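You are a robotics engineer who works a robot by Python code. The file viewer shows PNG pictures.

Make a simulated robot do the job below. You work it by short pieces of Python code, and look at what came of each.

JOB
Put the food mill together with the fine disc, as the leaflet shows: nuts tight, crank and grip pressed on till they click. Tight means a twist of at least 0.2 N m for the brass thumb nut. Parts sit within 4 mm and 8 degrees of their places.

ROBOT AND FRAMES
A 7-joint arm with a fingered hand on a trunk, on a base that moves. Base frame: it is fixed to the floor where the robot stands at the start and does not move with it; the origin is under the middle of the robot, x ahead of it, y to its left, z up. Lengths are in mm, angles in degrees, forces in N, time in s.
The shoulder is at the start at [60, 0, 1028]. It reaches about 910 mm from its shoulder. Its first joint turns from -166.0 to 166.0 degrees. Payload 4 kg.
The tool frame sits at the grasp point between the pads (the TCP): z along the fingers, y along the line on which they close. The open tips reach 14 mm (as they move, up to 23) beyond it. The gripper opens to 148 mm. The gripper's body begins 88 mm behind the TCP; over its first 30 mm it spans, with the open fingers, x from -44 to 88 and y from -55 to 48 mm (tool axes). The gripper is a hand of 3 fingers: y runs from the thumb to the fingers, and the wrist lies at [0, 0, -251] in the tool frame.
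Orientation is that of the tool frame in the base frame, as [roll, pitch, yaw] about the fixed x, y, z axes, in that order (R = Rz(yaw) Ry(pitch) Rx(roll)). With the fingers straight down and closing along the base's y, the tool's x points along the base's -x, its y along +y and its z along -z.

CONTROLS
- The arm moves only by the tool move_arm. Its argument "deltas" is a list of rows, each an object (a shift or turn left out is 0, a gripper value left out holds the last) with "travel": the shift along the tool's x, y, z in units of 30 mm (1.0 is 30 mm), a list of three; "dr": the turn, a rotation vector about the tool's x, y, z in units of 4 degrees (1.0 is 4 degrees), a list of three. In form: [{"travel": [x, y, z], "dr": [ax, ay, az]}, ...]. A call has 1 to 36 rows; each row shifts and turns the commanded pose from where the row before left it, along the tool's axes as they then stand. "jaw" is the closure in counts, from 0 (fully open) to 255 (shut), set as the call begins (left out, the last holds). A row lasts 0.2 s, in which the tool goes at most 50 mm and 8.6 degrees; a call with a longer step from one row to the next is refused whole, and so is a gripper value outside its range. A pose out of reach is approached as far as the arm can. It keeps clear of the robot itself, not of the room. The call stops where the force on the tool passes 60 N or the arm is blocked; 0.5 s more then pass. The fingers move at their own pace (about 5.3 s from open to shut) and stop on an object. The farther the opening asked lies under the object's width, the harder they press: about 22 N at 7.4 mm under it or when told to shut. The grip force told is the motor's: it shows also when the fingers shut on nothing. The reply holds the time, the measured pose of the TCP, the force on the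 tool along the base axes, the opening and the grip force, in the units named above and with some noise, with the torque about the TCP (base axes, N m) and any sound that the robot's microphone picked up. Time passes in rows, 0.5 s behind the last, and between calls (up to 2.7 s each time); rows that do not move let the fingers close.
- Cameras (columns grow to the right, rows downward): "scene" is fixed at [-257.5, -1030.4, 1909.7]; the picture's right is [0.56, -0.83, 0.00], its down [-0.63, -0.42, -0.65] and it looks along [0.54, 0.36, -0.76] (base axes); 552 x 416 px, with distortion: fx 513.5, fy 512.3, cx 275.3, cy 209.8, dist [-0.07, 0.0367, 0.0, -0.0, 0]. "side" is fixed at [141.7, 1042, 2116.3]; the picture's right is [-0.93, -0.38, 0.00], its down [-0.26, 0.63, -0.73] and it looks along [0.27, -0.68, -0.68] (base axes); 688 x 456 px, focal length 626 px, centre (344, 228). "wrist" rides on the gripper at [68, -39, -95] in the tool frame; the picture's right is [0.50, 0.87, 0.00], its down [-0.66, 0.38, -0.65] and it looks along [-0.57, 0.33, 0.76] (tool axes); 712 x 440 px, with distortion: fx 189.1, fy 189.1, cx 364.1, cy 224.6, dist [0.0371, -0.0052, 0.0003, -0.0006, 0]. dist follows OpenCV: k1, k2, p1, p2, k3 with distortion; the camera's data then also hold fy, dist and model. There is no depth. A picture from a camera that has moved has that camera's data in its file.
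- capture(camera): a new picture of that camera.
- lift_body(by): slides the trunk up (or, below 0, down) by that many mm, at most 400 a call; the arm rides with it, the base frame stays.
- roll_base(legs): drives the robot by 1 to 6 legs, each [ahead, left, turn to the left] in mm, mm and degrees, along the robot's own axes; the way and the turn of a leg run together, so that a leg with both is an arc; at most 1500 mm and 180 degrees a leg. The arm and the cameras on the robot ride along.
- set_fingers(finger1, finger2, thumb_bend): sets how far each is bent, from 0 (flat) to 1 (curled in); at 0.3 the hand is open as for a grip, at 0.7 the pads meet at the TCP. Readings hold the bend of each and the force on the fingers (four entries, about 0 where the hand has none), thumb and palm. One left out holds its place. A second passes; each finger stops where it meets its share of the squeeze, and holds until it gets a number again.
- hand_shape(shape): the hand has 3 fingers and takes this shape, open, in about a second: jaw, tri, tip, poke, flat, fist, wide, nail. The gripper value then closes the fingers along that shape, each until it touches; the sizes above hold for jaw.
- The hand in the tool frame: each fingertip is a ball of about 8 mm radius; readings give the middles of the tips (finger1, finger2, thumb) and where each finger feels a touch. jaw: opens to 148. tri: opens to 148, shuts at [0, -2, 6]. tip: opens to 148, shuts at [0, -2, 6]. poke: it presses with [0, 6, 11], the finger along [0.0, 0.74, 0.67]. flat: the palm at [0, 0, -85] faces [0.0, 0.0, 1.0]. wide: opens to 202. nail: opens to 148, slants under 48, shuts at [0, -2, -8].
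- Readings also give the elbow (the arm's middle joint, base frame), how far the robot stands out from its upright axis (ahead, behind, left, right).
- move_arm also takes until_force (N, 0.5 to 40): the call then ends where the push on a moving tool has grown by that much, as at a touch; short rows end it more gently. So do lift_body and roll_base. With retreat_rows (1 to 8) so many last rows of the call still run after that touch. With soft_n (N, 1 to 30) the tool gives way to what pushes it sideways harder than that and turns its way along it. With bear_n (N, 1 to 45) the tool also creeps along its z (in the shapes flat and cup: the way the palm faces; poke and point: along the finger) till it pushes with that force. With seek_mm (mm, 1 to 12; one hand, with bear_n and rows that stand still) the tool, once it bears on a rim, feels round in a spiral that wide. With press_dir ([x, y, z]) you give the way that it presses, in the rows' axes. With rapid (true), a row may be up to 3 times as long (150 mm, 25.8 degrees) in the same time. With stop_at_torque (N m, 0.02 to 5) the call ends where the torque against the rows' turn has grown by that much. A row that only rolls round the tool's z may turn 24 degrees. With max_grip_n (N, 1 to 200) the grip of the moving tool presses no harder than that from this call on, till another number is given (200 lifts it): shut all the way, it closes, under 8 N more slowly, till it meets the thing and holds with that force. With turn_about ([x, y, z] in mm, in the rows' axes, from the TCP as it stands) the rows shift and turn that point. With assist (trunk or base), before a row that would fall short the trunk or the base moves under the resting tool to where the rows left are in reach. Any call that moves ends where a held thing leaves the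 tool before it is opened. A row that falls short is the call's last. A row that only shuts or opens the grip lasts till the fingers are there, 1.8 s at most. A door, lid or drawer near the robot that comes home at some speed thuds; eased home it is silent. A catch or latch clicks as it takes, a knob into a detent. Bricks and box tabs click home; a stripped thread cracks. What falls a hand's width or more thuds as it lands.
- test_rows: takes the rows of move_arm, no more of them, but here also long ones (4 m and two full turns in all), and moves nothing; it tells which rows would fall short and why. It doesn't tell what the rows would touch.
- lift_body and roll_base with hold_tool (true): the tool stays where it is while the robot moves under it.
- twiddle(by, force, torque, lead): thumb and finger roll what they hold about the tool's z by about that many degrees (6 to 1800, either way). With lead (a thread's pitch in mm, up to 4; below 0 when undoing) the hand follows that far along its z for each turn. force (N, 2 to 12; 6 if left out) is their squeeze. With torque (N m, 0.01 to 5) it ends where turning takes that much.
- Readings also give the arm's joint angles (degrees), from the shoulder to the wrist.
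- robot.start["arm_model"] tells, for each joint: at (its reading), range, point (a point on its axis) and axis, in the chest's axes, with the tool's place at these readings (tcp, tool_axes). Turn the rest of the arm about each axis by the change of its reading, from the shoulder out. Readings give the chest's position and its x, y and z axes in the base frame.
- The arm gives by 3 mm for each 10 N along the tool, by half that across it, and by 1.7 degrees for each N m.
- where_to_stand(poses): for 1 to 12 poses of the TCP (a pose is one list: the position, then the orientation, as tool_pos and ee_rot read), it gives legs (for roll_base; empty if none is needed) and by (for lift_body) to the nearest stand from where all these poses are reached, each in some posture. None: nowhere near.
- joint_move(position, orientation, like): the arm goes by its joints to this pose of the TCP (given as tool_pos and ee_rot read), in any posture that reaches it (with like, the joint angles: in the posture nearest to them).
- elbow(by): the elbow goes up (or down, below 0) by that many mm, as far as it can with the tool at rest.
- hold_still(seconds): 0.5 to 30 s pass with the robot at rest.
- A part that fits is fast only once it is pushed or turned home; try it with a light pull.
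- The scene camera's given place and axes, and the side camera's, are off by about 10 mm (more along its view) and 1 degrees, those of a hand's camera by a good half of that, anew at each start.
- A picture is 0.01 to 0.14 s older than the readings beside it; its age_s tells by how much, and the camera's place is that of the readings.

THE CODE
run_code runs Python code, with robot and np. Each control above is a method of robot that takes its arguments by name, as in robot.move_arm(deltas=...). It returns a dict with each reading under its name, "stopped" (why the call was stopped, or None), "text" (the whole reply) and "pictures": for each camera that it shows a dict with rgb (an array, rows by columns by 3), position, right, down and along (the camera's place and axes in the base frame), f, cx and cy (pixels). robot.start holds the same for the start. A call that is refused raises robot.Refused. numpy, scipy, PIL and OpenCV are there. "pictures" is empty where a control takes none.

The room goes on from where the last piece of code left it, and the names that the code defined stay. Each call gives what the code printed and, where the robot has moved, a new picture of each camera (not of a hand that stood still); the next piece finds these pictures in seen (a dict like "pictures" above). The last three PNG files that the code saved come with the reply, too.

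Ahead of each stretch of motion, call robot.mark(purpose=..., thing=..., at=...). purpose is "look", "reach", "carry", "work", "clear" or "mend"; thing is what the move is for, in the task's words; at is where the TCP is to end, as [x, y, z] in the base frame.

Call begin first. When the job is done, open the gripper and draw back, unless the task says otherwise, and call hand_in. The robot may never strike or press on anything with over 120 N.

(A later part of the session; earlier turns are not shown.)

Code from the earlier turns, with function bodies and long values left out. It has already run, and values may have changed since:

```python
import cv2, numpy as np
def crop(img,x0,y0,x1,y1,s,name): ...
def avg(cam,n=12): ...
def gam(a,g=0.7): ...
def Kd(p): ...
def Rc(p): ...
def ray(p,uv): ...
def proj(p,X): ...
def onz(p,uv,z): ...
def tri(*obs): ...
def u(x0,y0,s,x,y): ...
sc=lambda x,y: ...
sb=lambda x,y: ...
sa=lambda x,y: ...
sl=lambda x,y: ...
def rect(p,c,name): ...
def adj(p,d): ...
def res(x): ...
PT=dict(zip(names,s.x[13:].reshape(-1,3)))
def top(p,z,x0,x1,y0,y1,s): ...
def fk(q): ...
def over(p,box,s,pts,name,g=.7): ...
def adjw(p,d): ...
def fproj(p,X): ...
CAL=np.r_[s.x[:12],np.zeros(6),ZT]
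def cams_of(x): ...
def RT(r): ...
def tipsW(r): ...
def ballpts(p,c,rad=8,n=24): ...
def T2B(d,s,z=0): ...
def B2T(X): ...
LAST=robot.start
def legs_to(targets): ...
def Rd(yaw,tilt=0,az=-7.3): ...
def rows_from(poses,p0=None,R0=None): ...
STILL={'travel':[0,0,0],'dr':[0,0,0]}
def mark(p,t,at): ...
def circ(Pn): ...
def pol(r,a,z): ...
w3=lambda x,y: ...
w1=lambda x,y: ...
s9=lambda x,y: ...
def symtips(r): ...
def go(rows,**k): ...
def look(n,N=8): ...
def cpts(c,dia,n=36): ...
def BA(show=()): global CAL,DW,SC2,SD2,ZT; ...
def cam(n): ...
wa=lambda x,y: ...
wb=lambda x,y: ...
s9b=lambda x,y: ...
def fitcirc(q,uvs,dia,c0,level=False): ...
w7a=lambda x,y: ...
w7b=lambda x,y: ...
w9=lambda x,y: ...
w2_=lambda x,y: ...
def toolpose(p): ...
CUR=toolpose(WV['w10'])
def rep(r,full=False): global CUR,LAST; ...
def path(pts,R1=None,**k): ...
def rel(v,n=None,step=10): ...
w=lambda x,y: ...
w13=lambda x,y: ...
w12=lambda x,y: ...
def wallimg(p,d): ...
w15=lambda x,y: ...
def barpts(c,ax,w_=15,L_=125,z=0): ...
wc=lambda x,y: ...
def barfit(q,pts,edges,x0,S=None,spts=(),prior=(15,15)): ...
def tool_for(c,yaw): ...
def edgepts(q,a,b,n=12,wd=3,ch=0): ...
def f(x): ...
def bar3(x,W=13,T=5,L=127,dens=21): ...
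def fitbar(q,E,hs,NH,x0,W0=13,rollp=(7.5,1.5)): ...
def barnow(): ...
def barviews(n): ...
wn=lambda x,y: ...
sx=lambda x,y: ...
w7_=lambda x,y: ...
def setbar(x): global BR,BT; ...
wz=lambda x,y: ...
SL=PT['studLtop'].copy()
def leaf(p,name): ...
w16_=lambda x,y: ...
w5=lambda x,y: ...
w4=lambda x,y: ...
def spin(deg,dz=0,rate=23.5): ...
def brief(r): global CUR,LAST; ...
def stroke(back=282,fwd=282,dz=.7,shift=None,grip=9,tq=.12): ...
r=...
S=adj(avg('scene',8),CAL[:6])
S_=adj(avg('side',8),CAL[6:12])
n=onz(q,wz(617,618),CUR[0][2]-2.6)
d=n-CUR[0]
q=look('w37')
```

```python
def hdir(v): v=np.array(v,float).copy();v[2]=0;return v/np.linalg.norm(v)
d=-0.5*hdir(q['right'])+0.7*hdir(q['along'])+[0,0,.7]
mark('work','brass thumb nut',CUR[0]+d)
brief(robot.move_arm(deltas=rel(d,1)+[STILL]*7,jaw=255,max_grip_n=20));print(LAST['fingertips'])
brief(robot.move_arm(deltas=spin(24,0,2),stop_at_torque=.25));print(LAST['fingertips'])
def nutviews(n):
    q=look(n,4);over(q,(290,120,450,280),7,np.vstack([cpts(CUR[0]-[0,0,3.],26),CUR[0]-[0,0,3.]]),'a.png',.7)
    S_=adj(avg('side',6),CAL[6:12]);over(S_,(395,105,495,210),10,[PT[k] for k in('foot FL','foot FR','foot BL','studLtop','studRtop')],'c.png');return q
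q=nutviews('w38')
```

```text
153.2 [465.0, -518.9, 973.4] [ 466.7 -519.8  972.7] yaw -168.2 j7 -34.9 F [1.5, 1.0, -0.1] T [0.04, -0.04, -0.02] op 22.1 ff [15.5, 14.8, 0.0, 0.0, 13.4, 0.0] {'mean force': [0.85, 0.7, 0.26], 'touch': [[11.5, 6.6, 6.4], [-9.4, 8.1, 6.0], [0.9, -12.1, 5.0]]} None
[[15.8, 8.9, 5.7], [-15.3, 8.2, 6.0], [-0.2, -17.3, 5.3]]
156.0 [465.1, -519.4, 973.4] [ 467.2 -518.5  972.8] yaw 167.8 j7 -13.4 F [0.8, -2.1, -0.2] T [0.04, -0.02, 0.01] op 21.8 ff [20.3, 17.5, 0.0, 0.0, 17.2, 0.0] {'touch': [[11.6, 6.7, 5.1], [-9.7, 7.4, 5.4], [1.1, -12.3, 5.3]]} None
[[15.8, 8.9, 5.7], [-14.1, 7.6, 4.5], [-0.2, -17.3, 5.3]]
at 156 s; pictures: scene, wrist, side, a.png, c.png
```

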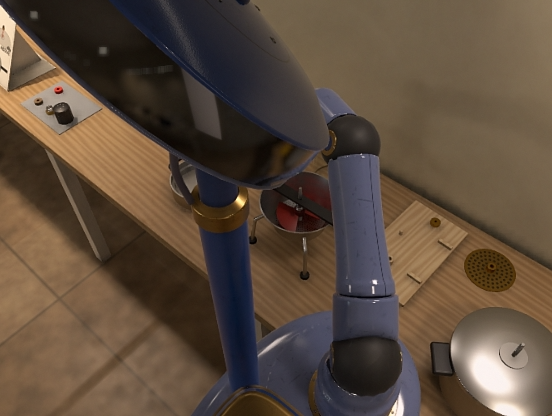

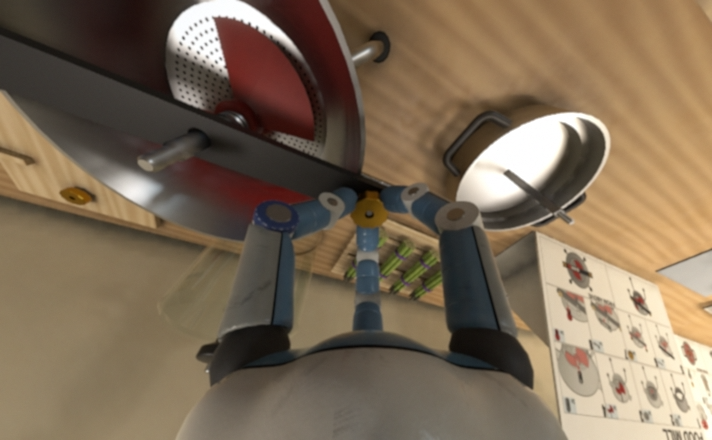

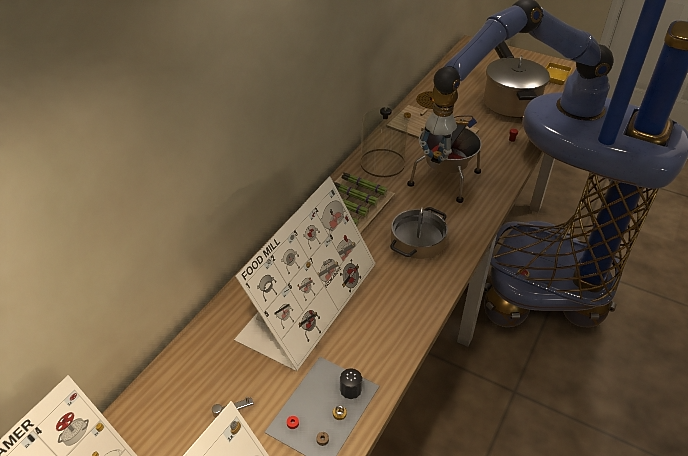

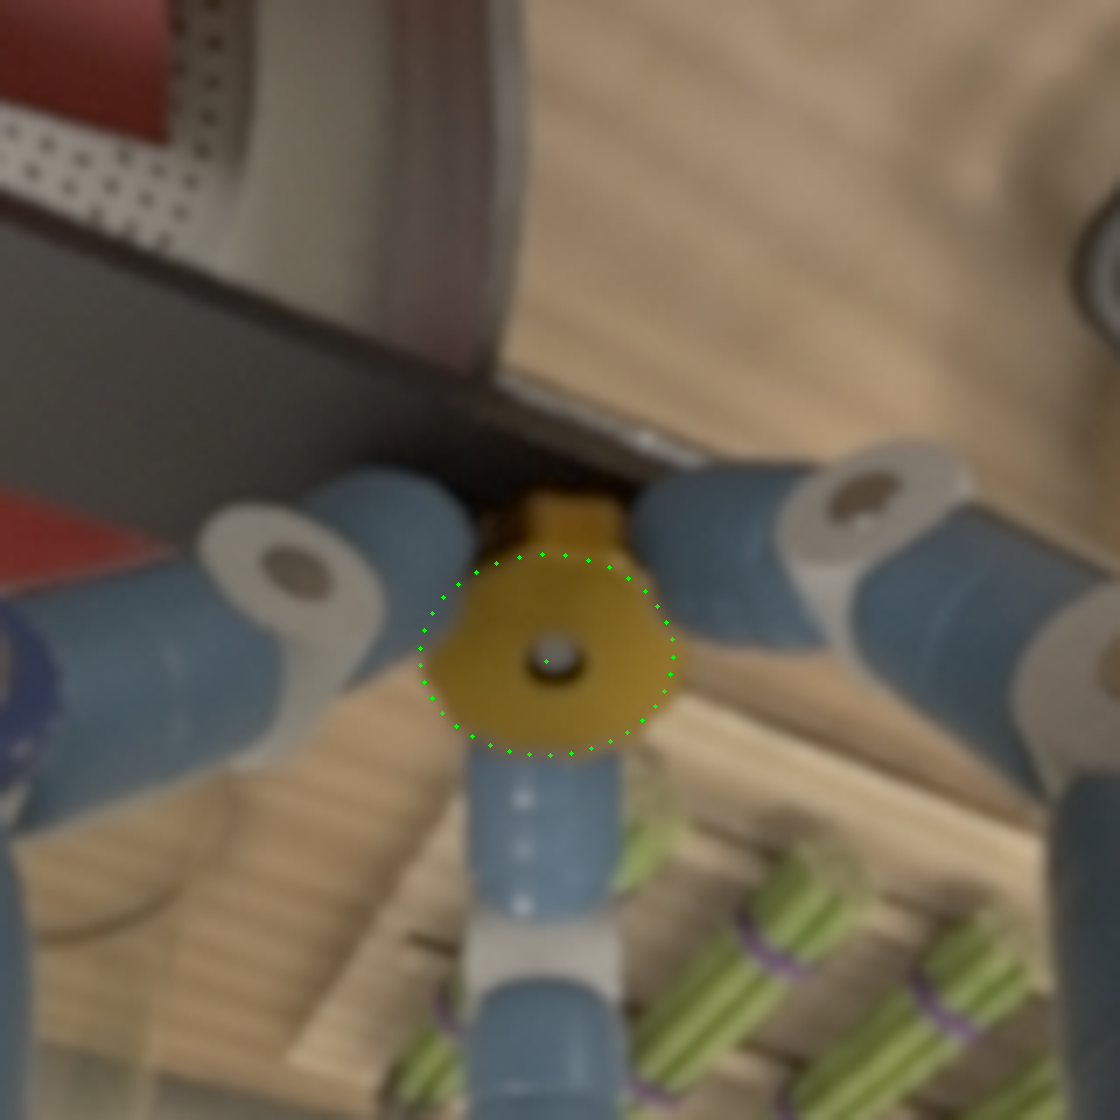

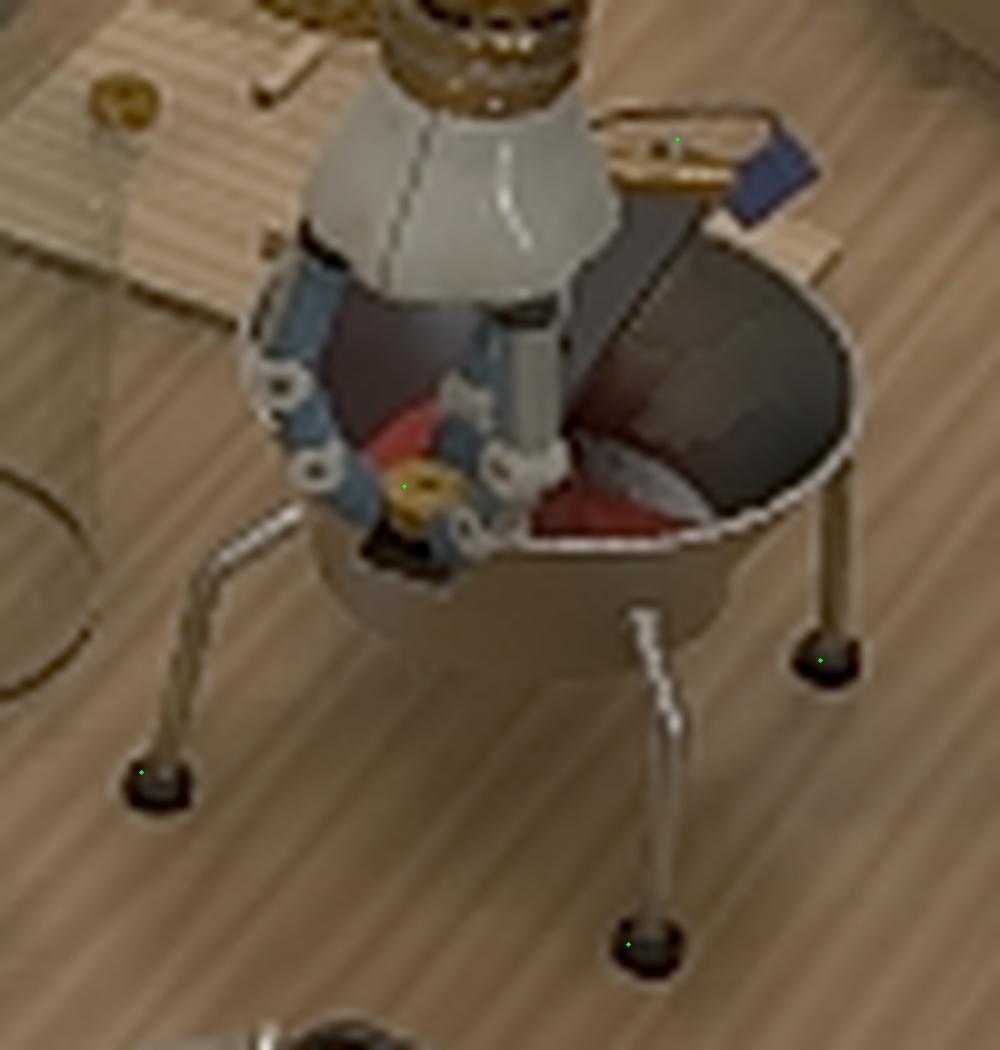

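```python
brief(robot.move_arm(deltas=spin(165,0,7.5),stop_at_torque=.18));print(LAST['fingertips'])
q=nutviews('w39')
```

```text
160.9 [464.1, -517.7, 974.3] [ 465.5 -516.9  972.6] yaw 2.6 j7 135.4 F [-3.7, 0.3, 0.7] T [-0.07, 0.03, 0.04] op 21.5 ff [19.8, 22.2, 0.0, 0.1, 15.9, 0.0] {'touch': [[11.1, 8.5, 6.2], [-10.1, 8.1, 6.5], [1.2, -12.1, 4.9]]} None
[[15.8, 9.3, 5.4], [-14.8, 9.4, 6.0], [-0.2, -17.3, 5.3]]
at 161 s; pictures: scene, wrist, side, a.png, c.png
```

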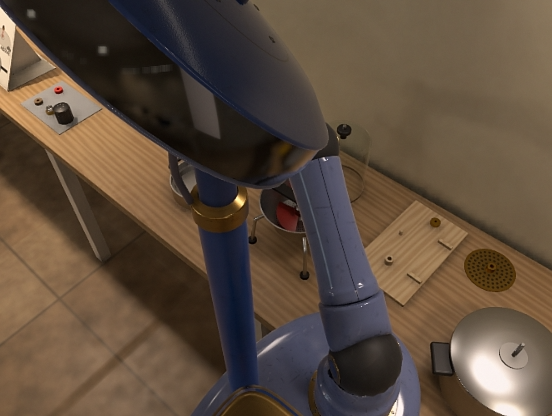

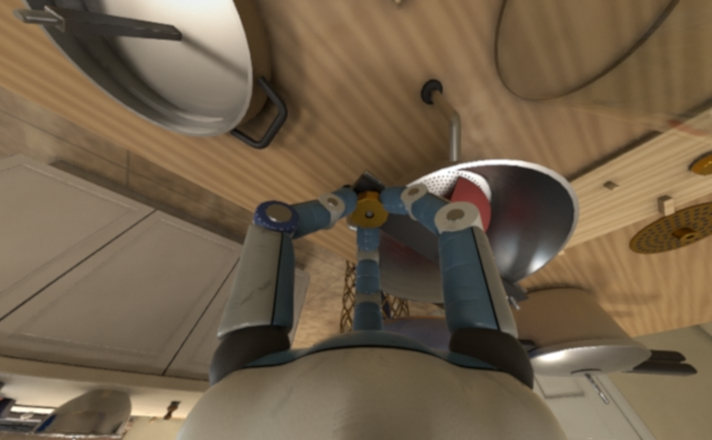

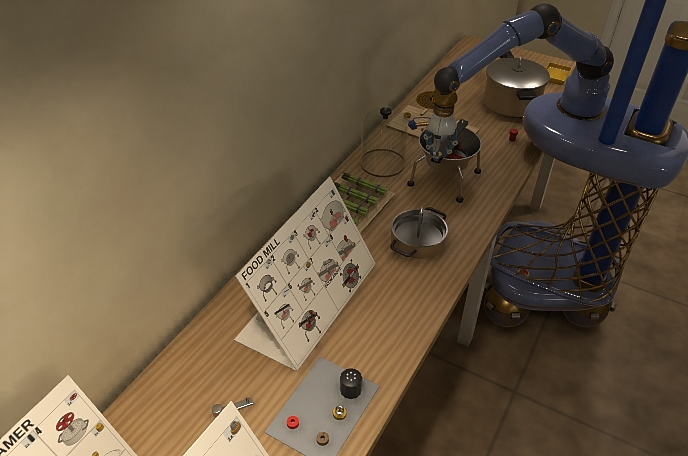

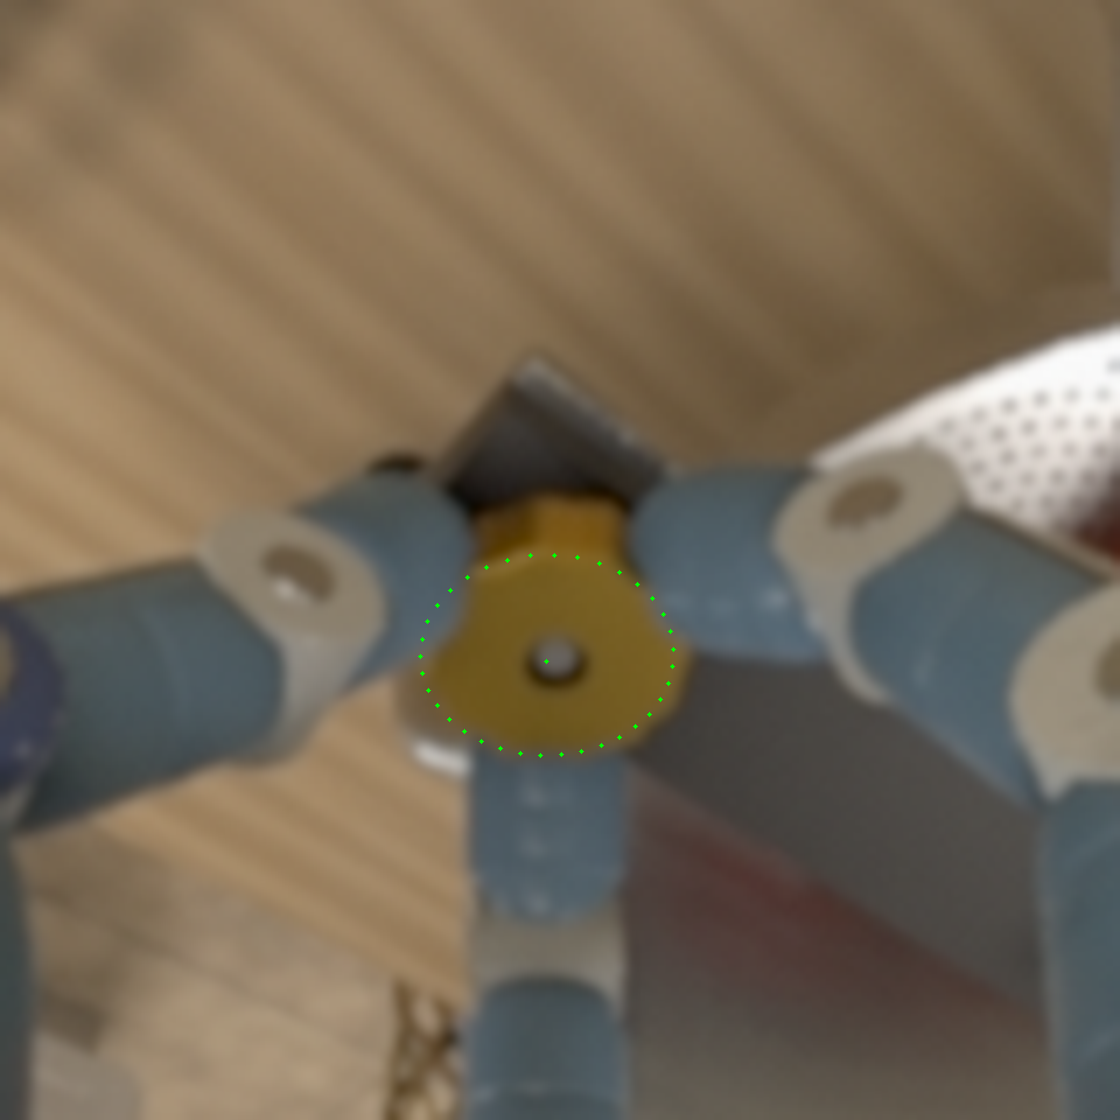

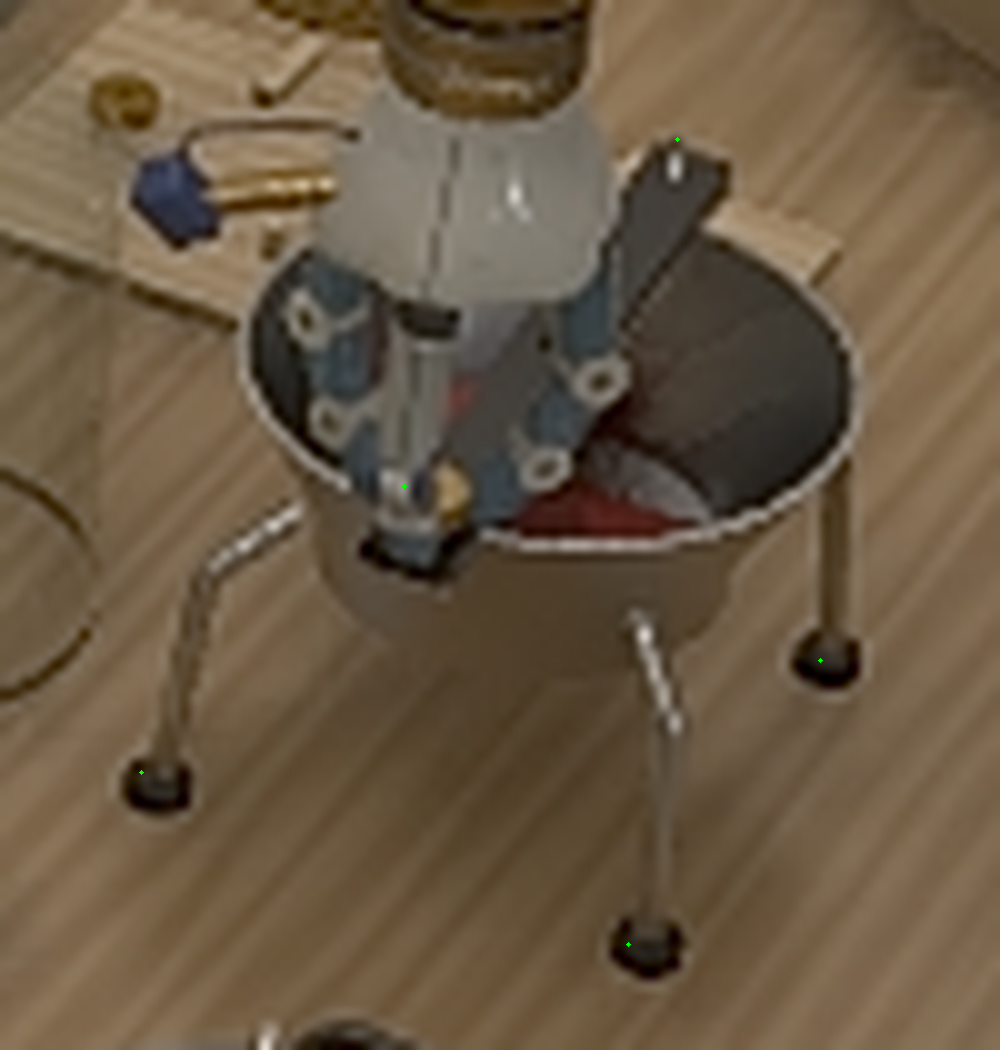

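```python
brief(robot.move_arm(deltas=[STILL],jaw=194))
brief(robot.move_arm(deltas=spin(-270,-.4)))
q=look('w40',4);over(q,(290,120,450,280),7,np.vstack([cpts(CUR[0]-[0,0,3.],26),CUR[0]-[0,0,3.]]),'b.png',.7)
brief(robot.move_arm(deltas=[STILL]*7,jaw=255,max_grip_n=20));print(LAST['fingertips'])
if LAST['opening']>20:
    brief(robot.move_arm(deltas=spin(270,0,7.5),stop_at_torque=.18));print(LAST['fingertips'])
q=nutviews('w41')
```

```text
162.2 [465.3, -519.2, 973.2] [ 466.1 -518.2  973. ] yaw 2.7 j7 135.2 F [0.0, 0.4, -0.1] T [0.0, 0.0, -0.01] op 35.1 ff [0.0, 0.0, 0.0, 0.0, 0.1, 0.0] {'mean force': [-1.62, 0.59, -0.54]} None
165.1 [465.3, -519.4, 973.1] [ 466.9 -518.3  974. ] yaw -87.0 j7 -110.1 F [-0.2, 0.5, 0.7] T [-0.01, 0.0, 0.01] op 36.1 ff [0.2, 0.0, 0.0, 0.0, 0.0, 0.0] {} None
167.8 [467.1, -519.3, 973.6] [ 467.5 -518.3  972. ] yaw -87.4 j7 -109.8 F [0.7, -0.4, 0.5] T [0.02, -0.01, -0.02] op 22.2 ff [17.8, 15.5, 0.1, 0.0, 16.7, 0.0] {'mean force': [0.48, 0.03, 0.28], 'touch': [[10.9, 5.6, 5.1], [-12.3, 7.7, 4.5], [0.3, -12.1, 5.2]]} None
[[15.4, 8.1, 4.5], [-17.4, 9.7, 5.3], [-0.1, -16.3, 4.7]]
176.3 [466.6, -517.8, 972.1] [ 467.4 -518.5  972.3] yaw 2.6 j7 134.6 F [4.1, 4.3, 0.9] T [0.06, -0.02, 0.16] op 21.8 ff [16.3, 18.6, 0.0, 0.0, 16.7, 0.0] {'touch': [[9.4, 5.1, 4.6], [-12.9, 7.0, 5.2], [-0.6, -12.5, 4.3]]} None
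[[14.2, 6.5, 5.6], [-16.1, 9.5, 5.3], [-0.1, -16.3, 4.7]]
at 176 s; pictures: scene, wrist, side, b.png, a.png, c.png
```

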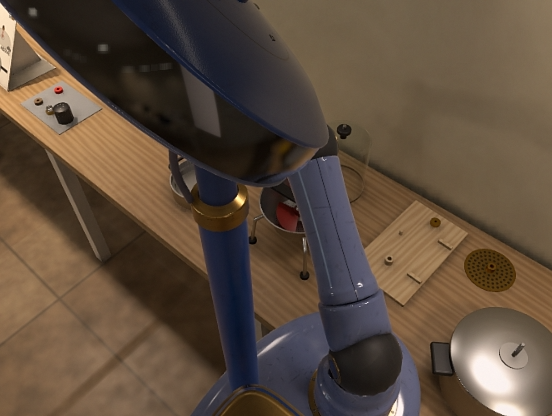

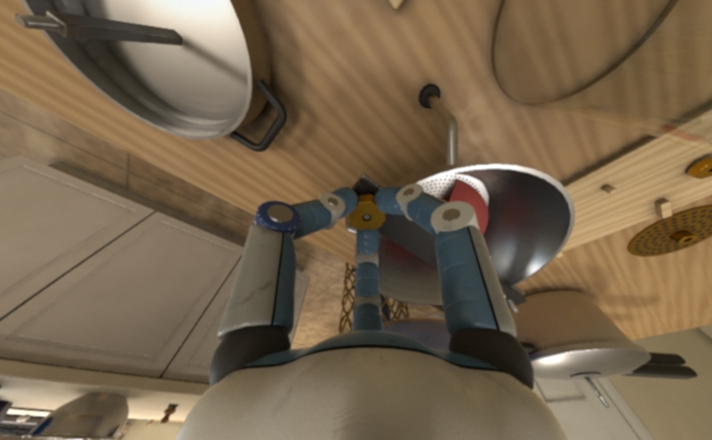

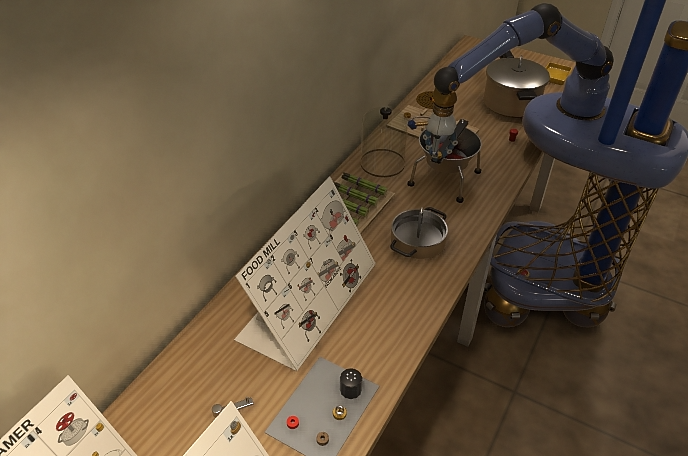

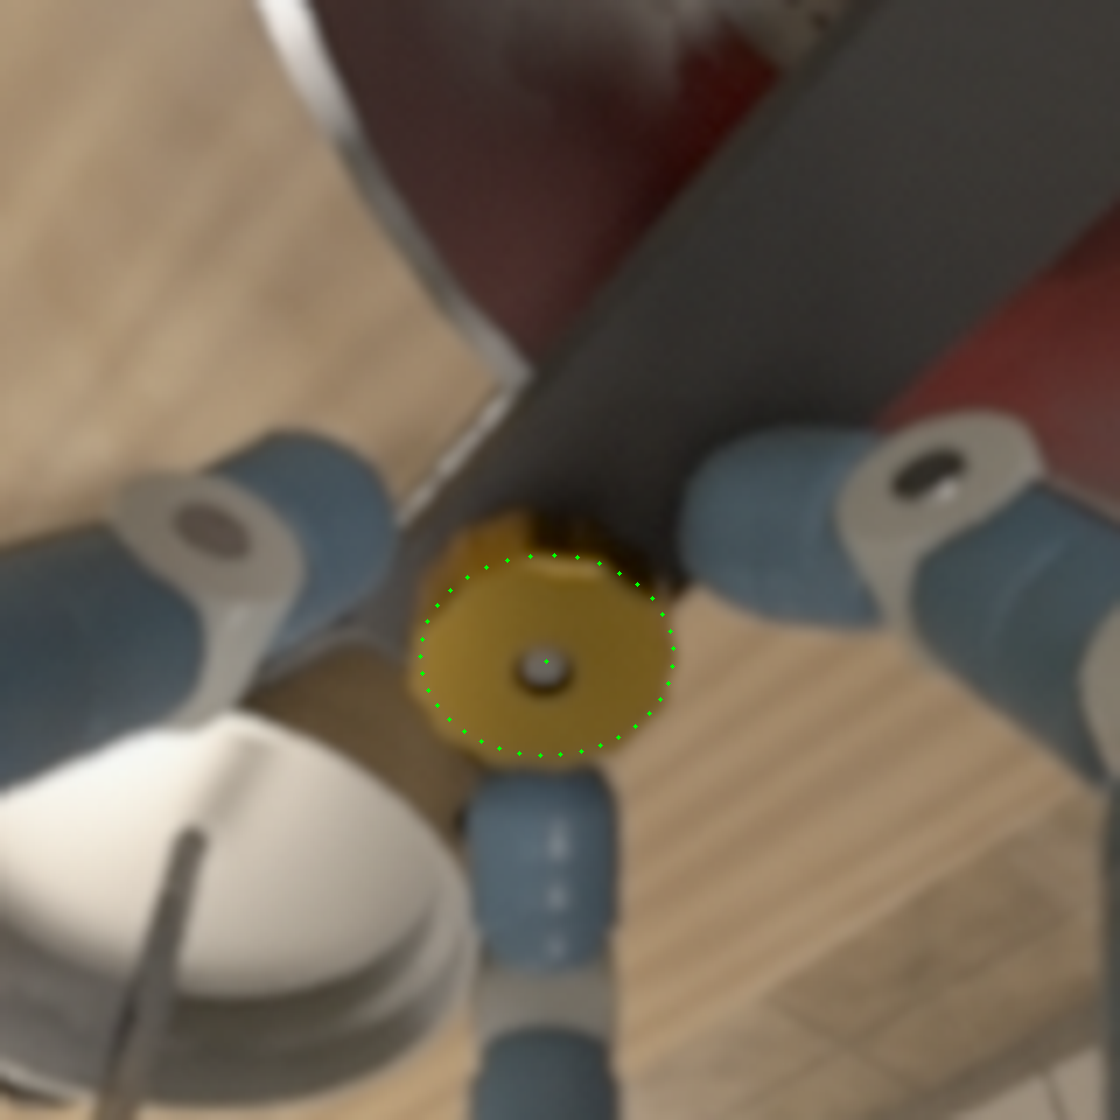

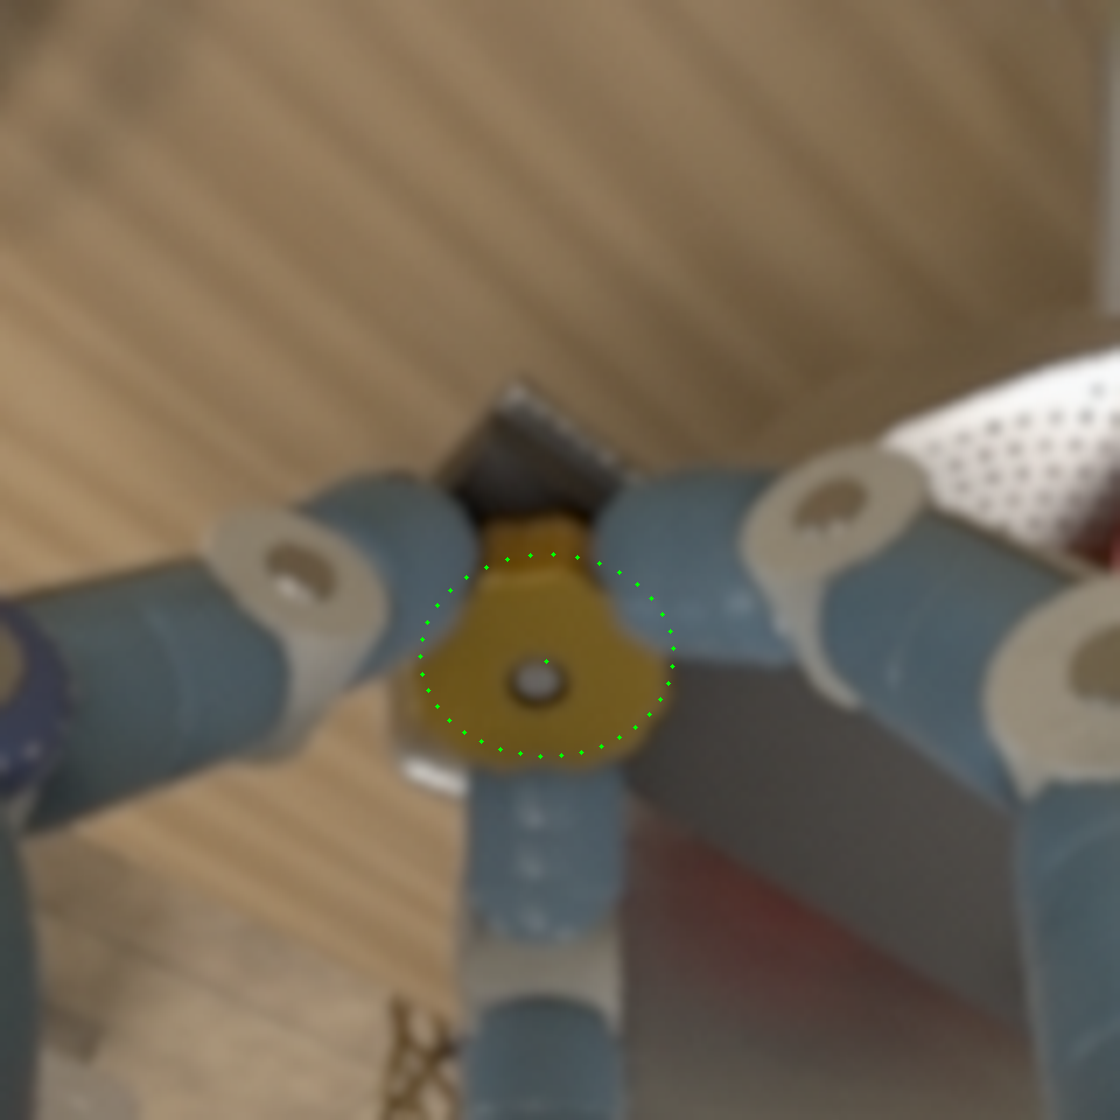

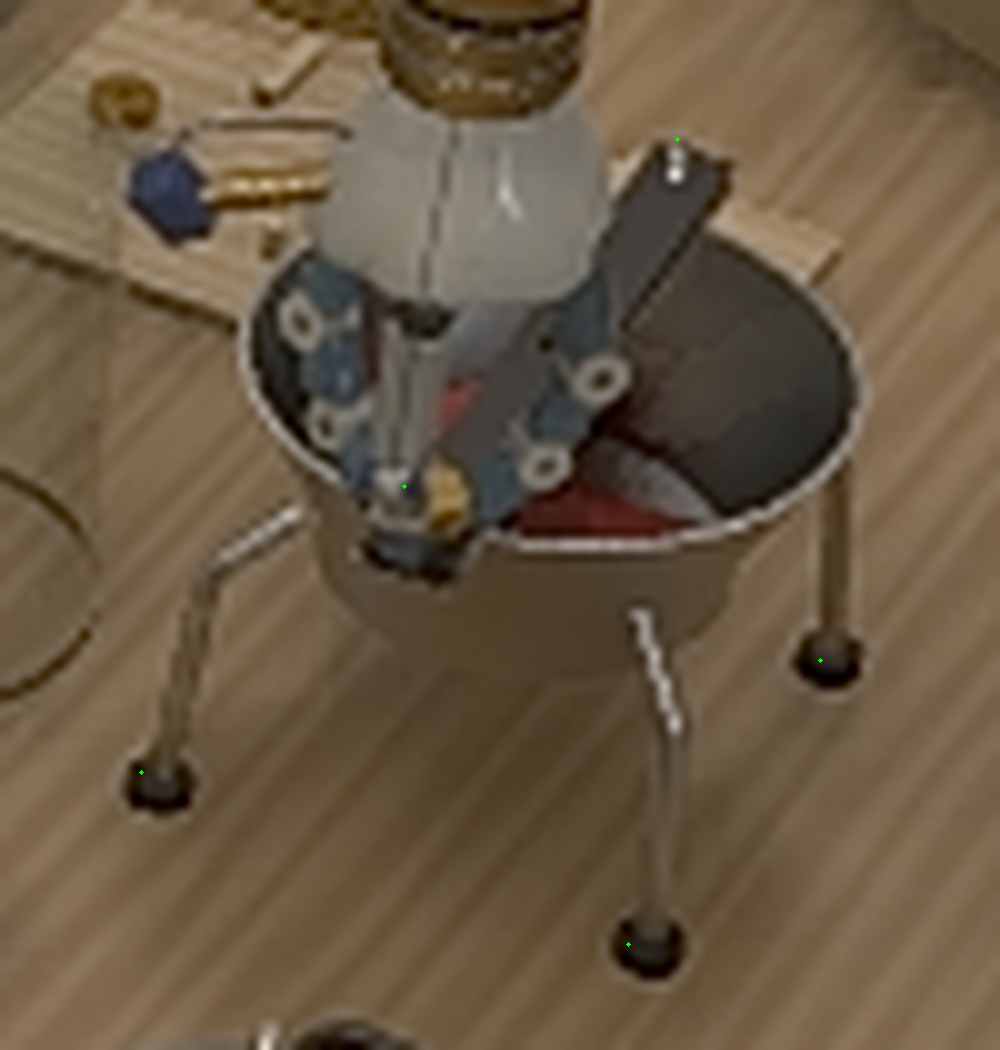

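```python
brief(robot.move_arm(deltas=rel([.7,.7,0],1)+spin(21,0,1.5),stop_at_torque=.12));print(LAST['fingertips'])
q=nutviews('w42')
```

```text
178.6 [467.0, -517.5, 971.9] [ 468.5 -517.2  973. ] yaw -6.3 j7 142.5 F [0.7, -0.8, 0.4] T [-0.06, -0.03, 0.27] op 21.8 ff [20.3, 21.7, 0.1, 0.1, 14.6, 0.0] {'touch': [[10.3, 6.6, 5.3], [-12.5, 7.9, 5.4], [-1.2, -10.9, 4.9]], 'stopped in row 8': 'the torque grew by the amount asked; the commanded pose is now the measured one'} stopped in row 8: the torque grew by the amount asked; the commanded pose is now the measured one
[[14.2, 6.5, 5.6], [-16.1, 9.5, 5.3], [0.8, -16.1, 4.9]]
at 179 s; pictures: scene, wrist, side, a.png, c.png
```

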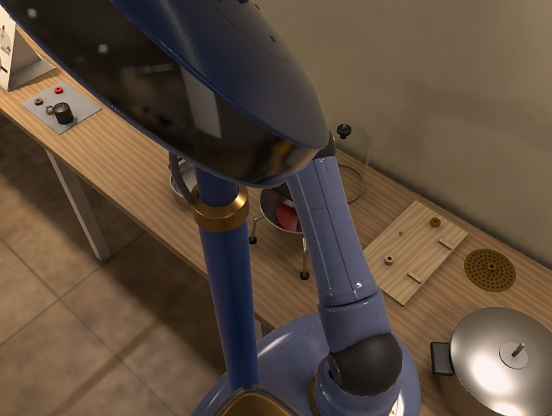

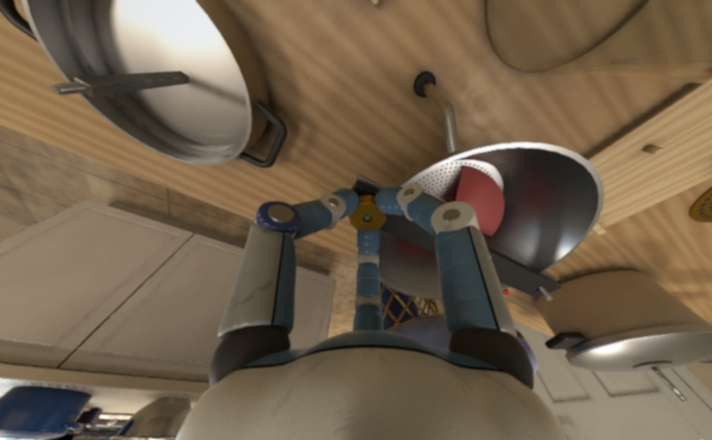

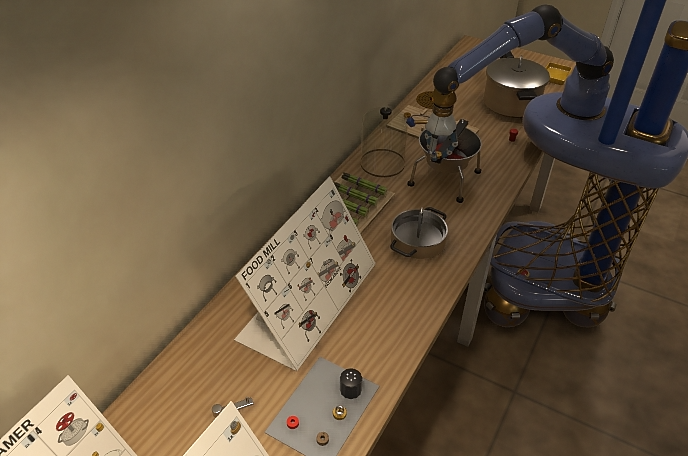

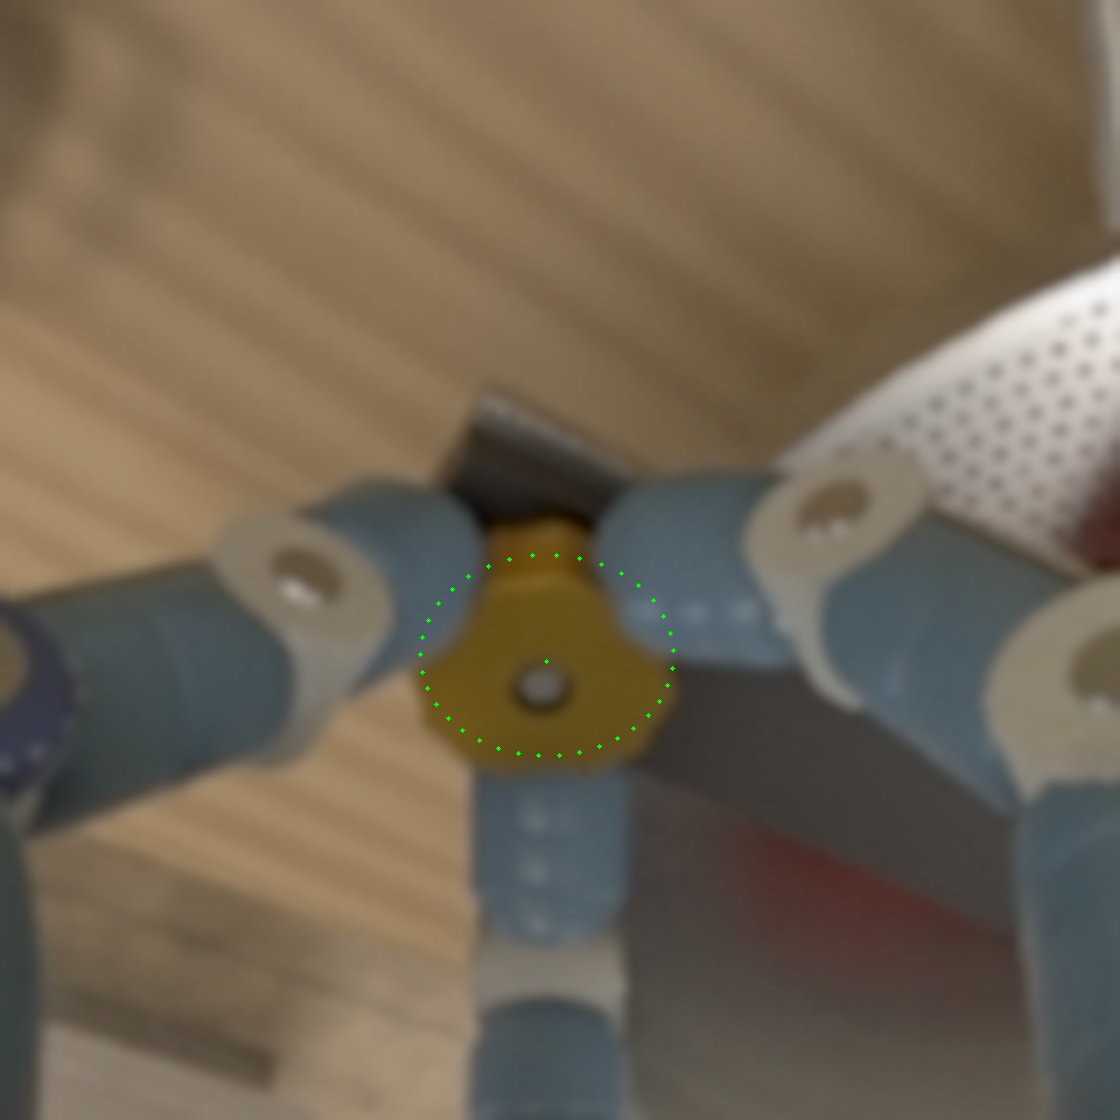

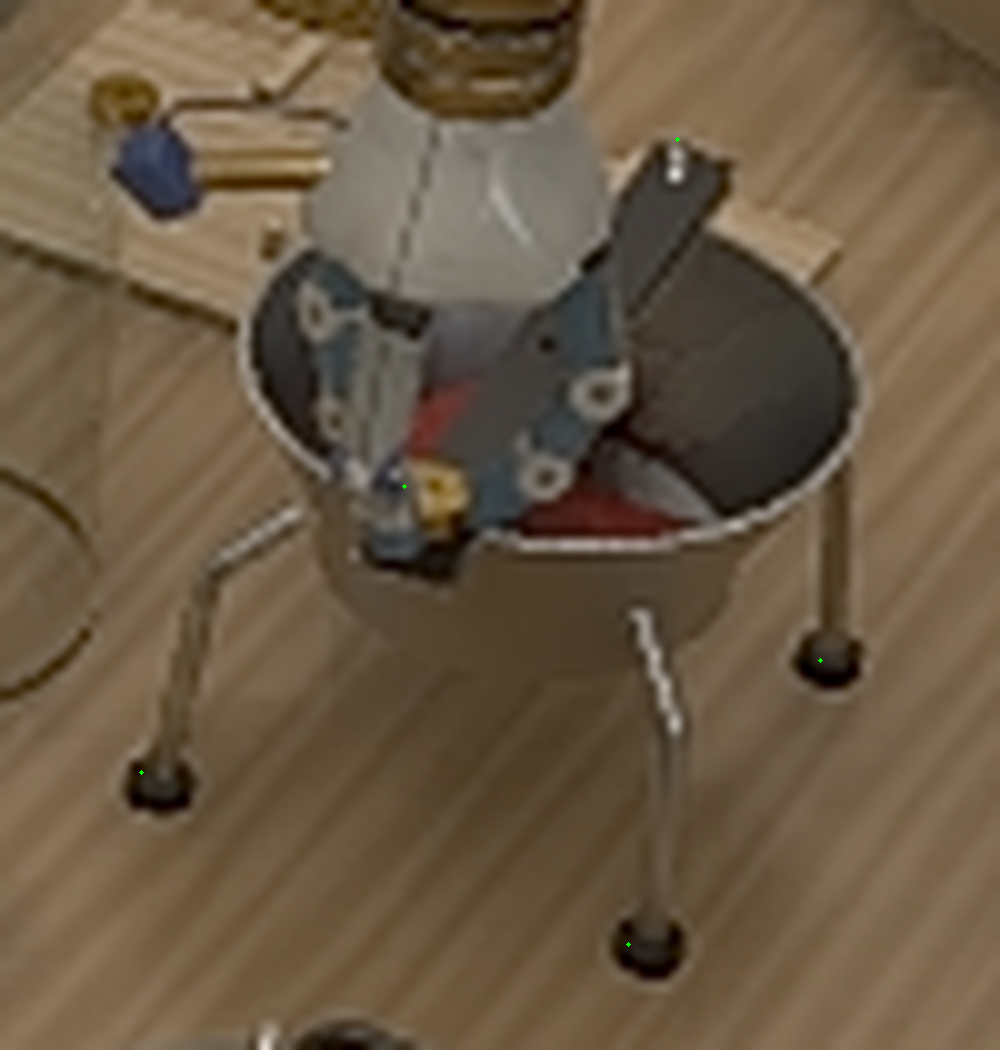

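```python
brief(robot.move_arm(deltas=spin(3,0,1.5)))
assert LAST['ft_torque'][2]>.24
N2=PT['nut2'].copy()
mark('clear','brass thumb nut',CUR[0]+[0,0,60])
brief(robot.move_arm(deltas=[STILL],jaw=182))
q=look('w43',4);over(q,(300,140,600,330),4,[PT['studRtop'],PT['st2']],'b.png')
mark('reach','brass thumb nut',[*N2[:2],828])
Rn2=Rd(202.7)
rows=path([CUR[0]+[0,0,75],T2B(300,-700,1040),T2B(490,-823,930),[*N2[:2],852]],Rn2,step=36,astep=8.3,blend=45,dyaw=202.7-LAST['ee_rot'][2],rspan=(.02,.85));print(len(rows))
go(rows)
q=look('w44');over(q,(290,120,450,280),7,np.vstack([cpts(N2,26.5),N2]),'a.png',.7)
```

```text
179.3 [466.9, -517.5, 972.0] [ 467.5 -517.9  973.7] yaw -8.7 j7 144.8 F [3.4, 1.2, -0.3] T [0.01, -0.03, 0.26] op 21.8 ff [20.3, 20.8, 0.0, 0.1, 14.6, 0.0] {'touch': [[10.3, 6.2, 6.3], [-12.4, 7.5, 4.5], [-0.6, -10.8, 5.4]]} None
180.5 [466.3, -517.3, 971.7] [ 468.1 -517.6  972.7] yaw -9.3 j7 145.3 F [-0.5, -0.2, 0.0] T [-0.03, -0.03, 0.0] op 42.8 ff [0.1, 0.0, 0.1, 0.1, 0.0, 0.1] {'mean force': [1.13, 0.27, -0.36]} None
33
tool_pos: [678.4, -920.8, 850.0] | ee_rot: [-180.0, 0.1, -157.6] | ft_force: [0.2, -0.8, 0.4] | ft_torque: [-0.01, 0.02, -0.01] | opening: 42.8 | grasp_force: 0.1 | shape: tip | finger forces: [0.0, 0.0, 0.1, 0.0, 0.1, 0.0] | fingertips: [[25.9, 14.8, 4.9], [-25.5, 14.0, 5.8], [-0.3, -28.7, 6.5]] | joint angles: [1.4, 63.4, 24.6, 67.4, -27.2, 54.6, -93.2] | joints allow a turn about the tool's z of: [310.0, -90.0]
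   cam-derived pose [ 679.3 -918.9  851.5] [179.92, -0.02, -157.58]
at 188 s; pictures: scene, wrist, side, b.png, a.png
```

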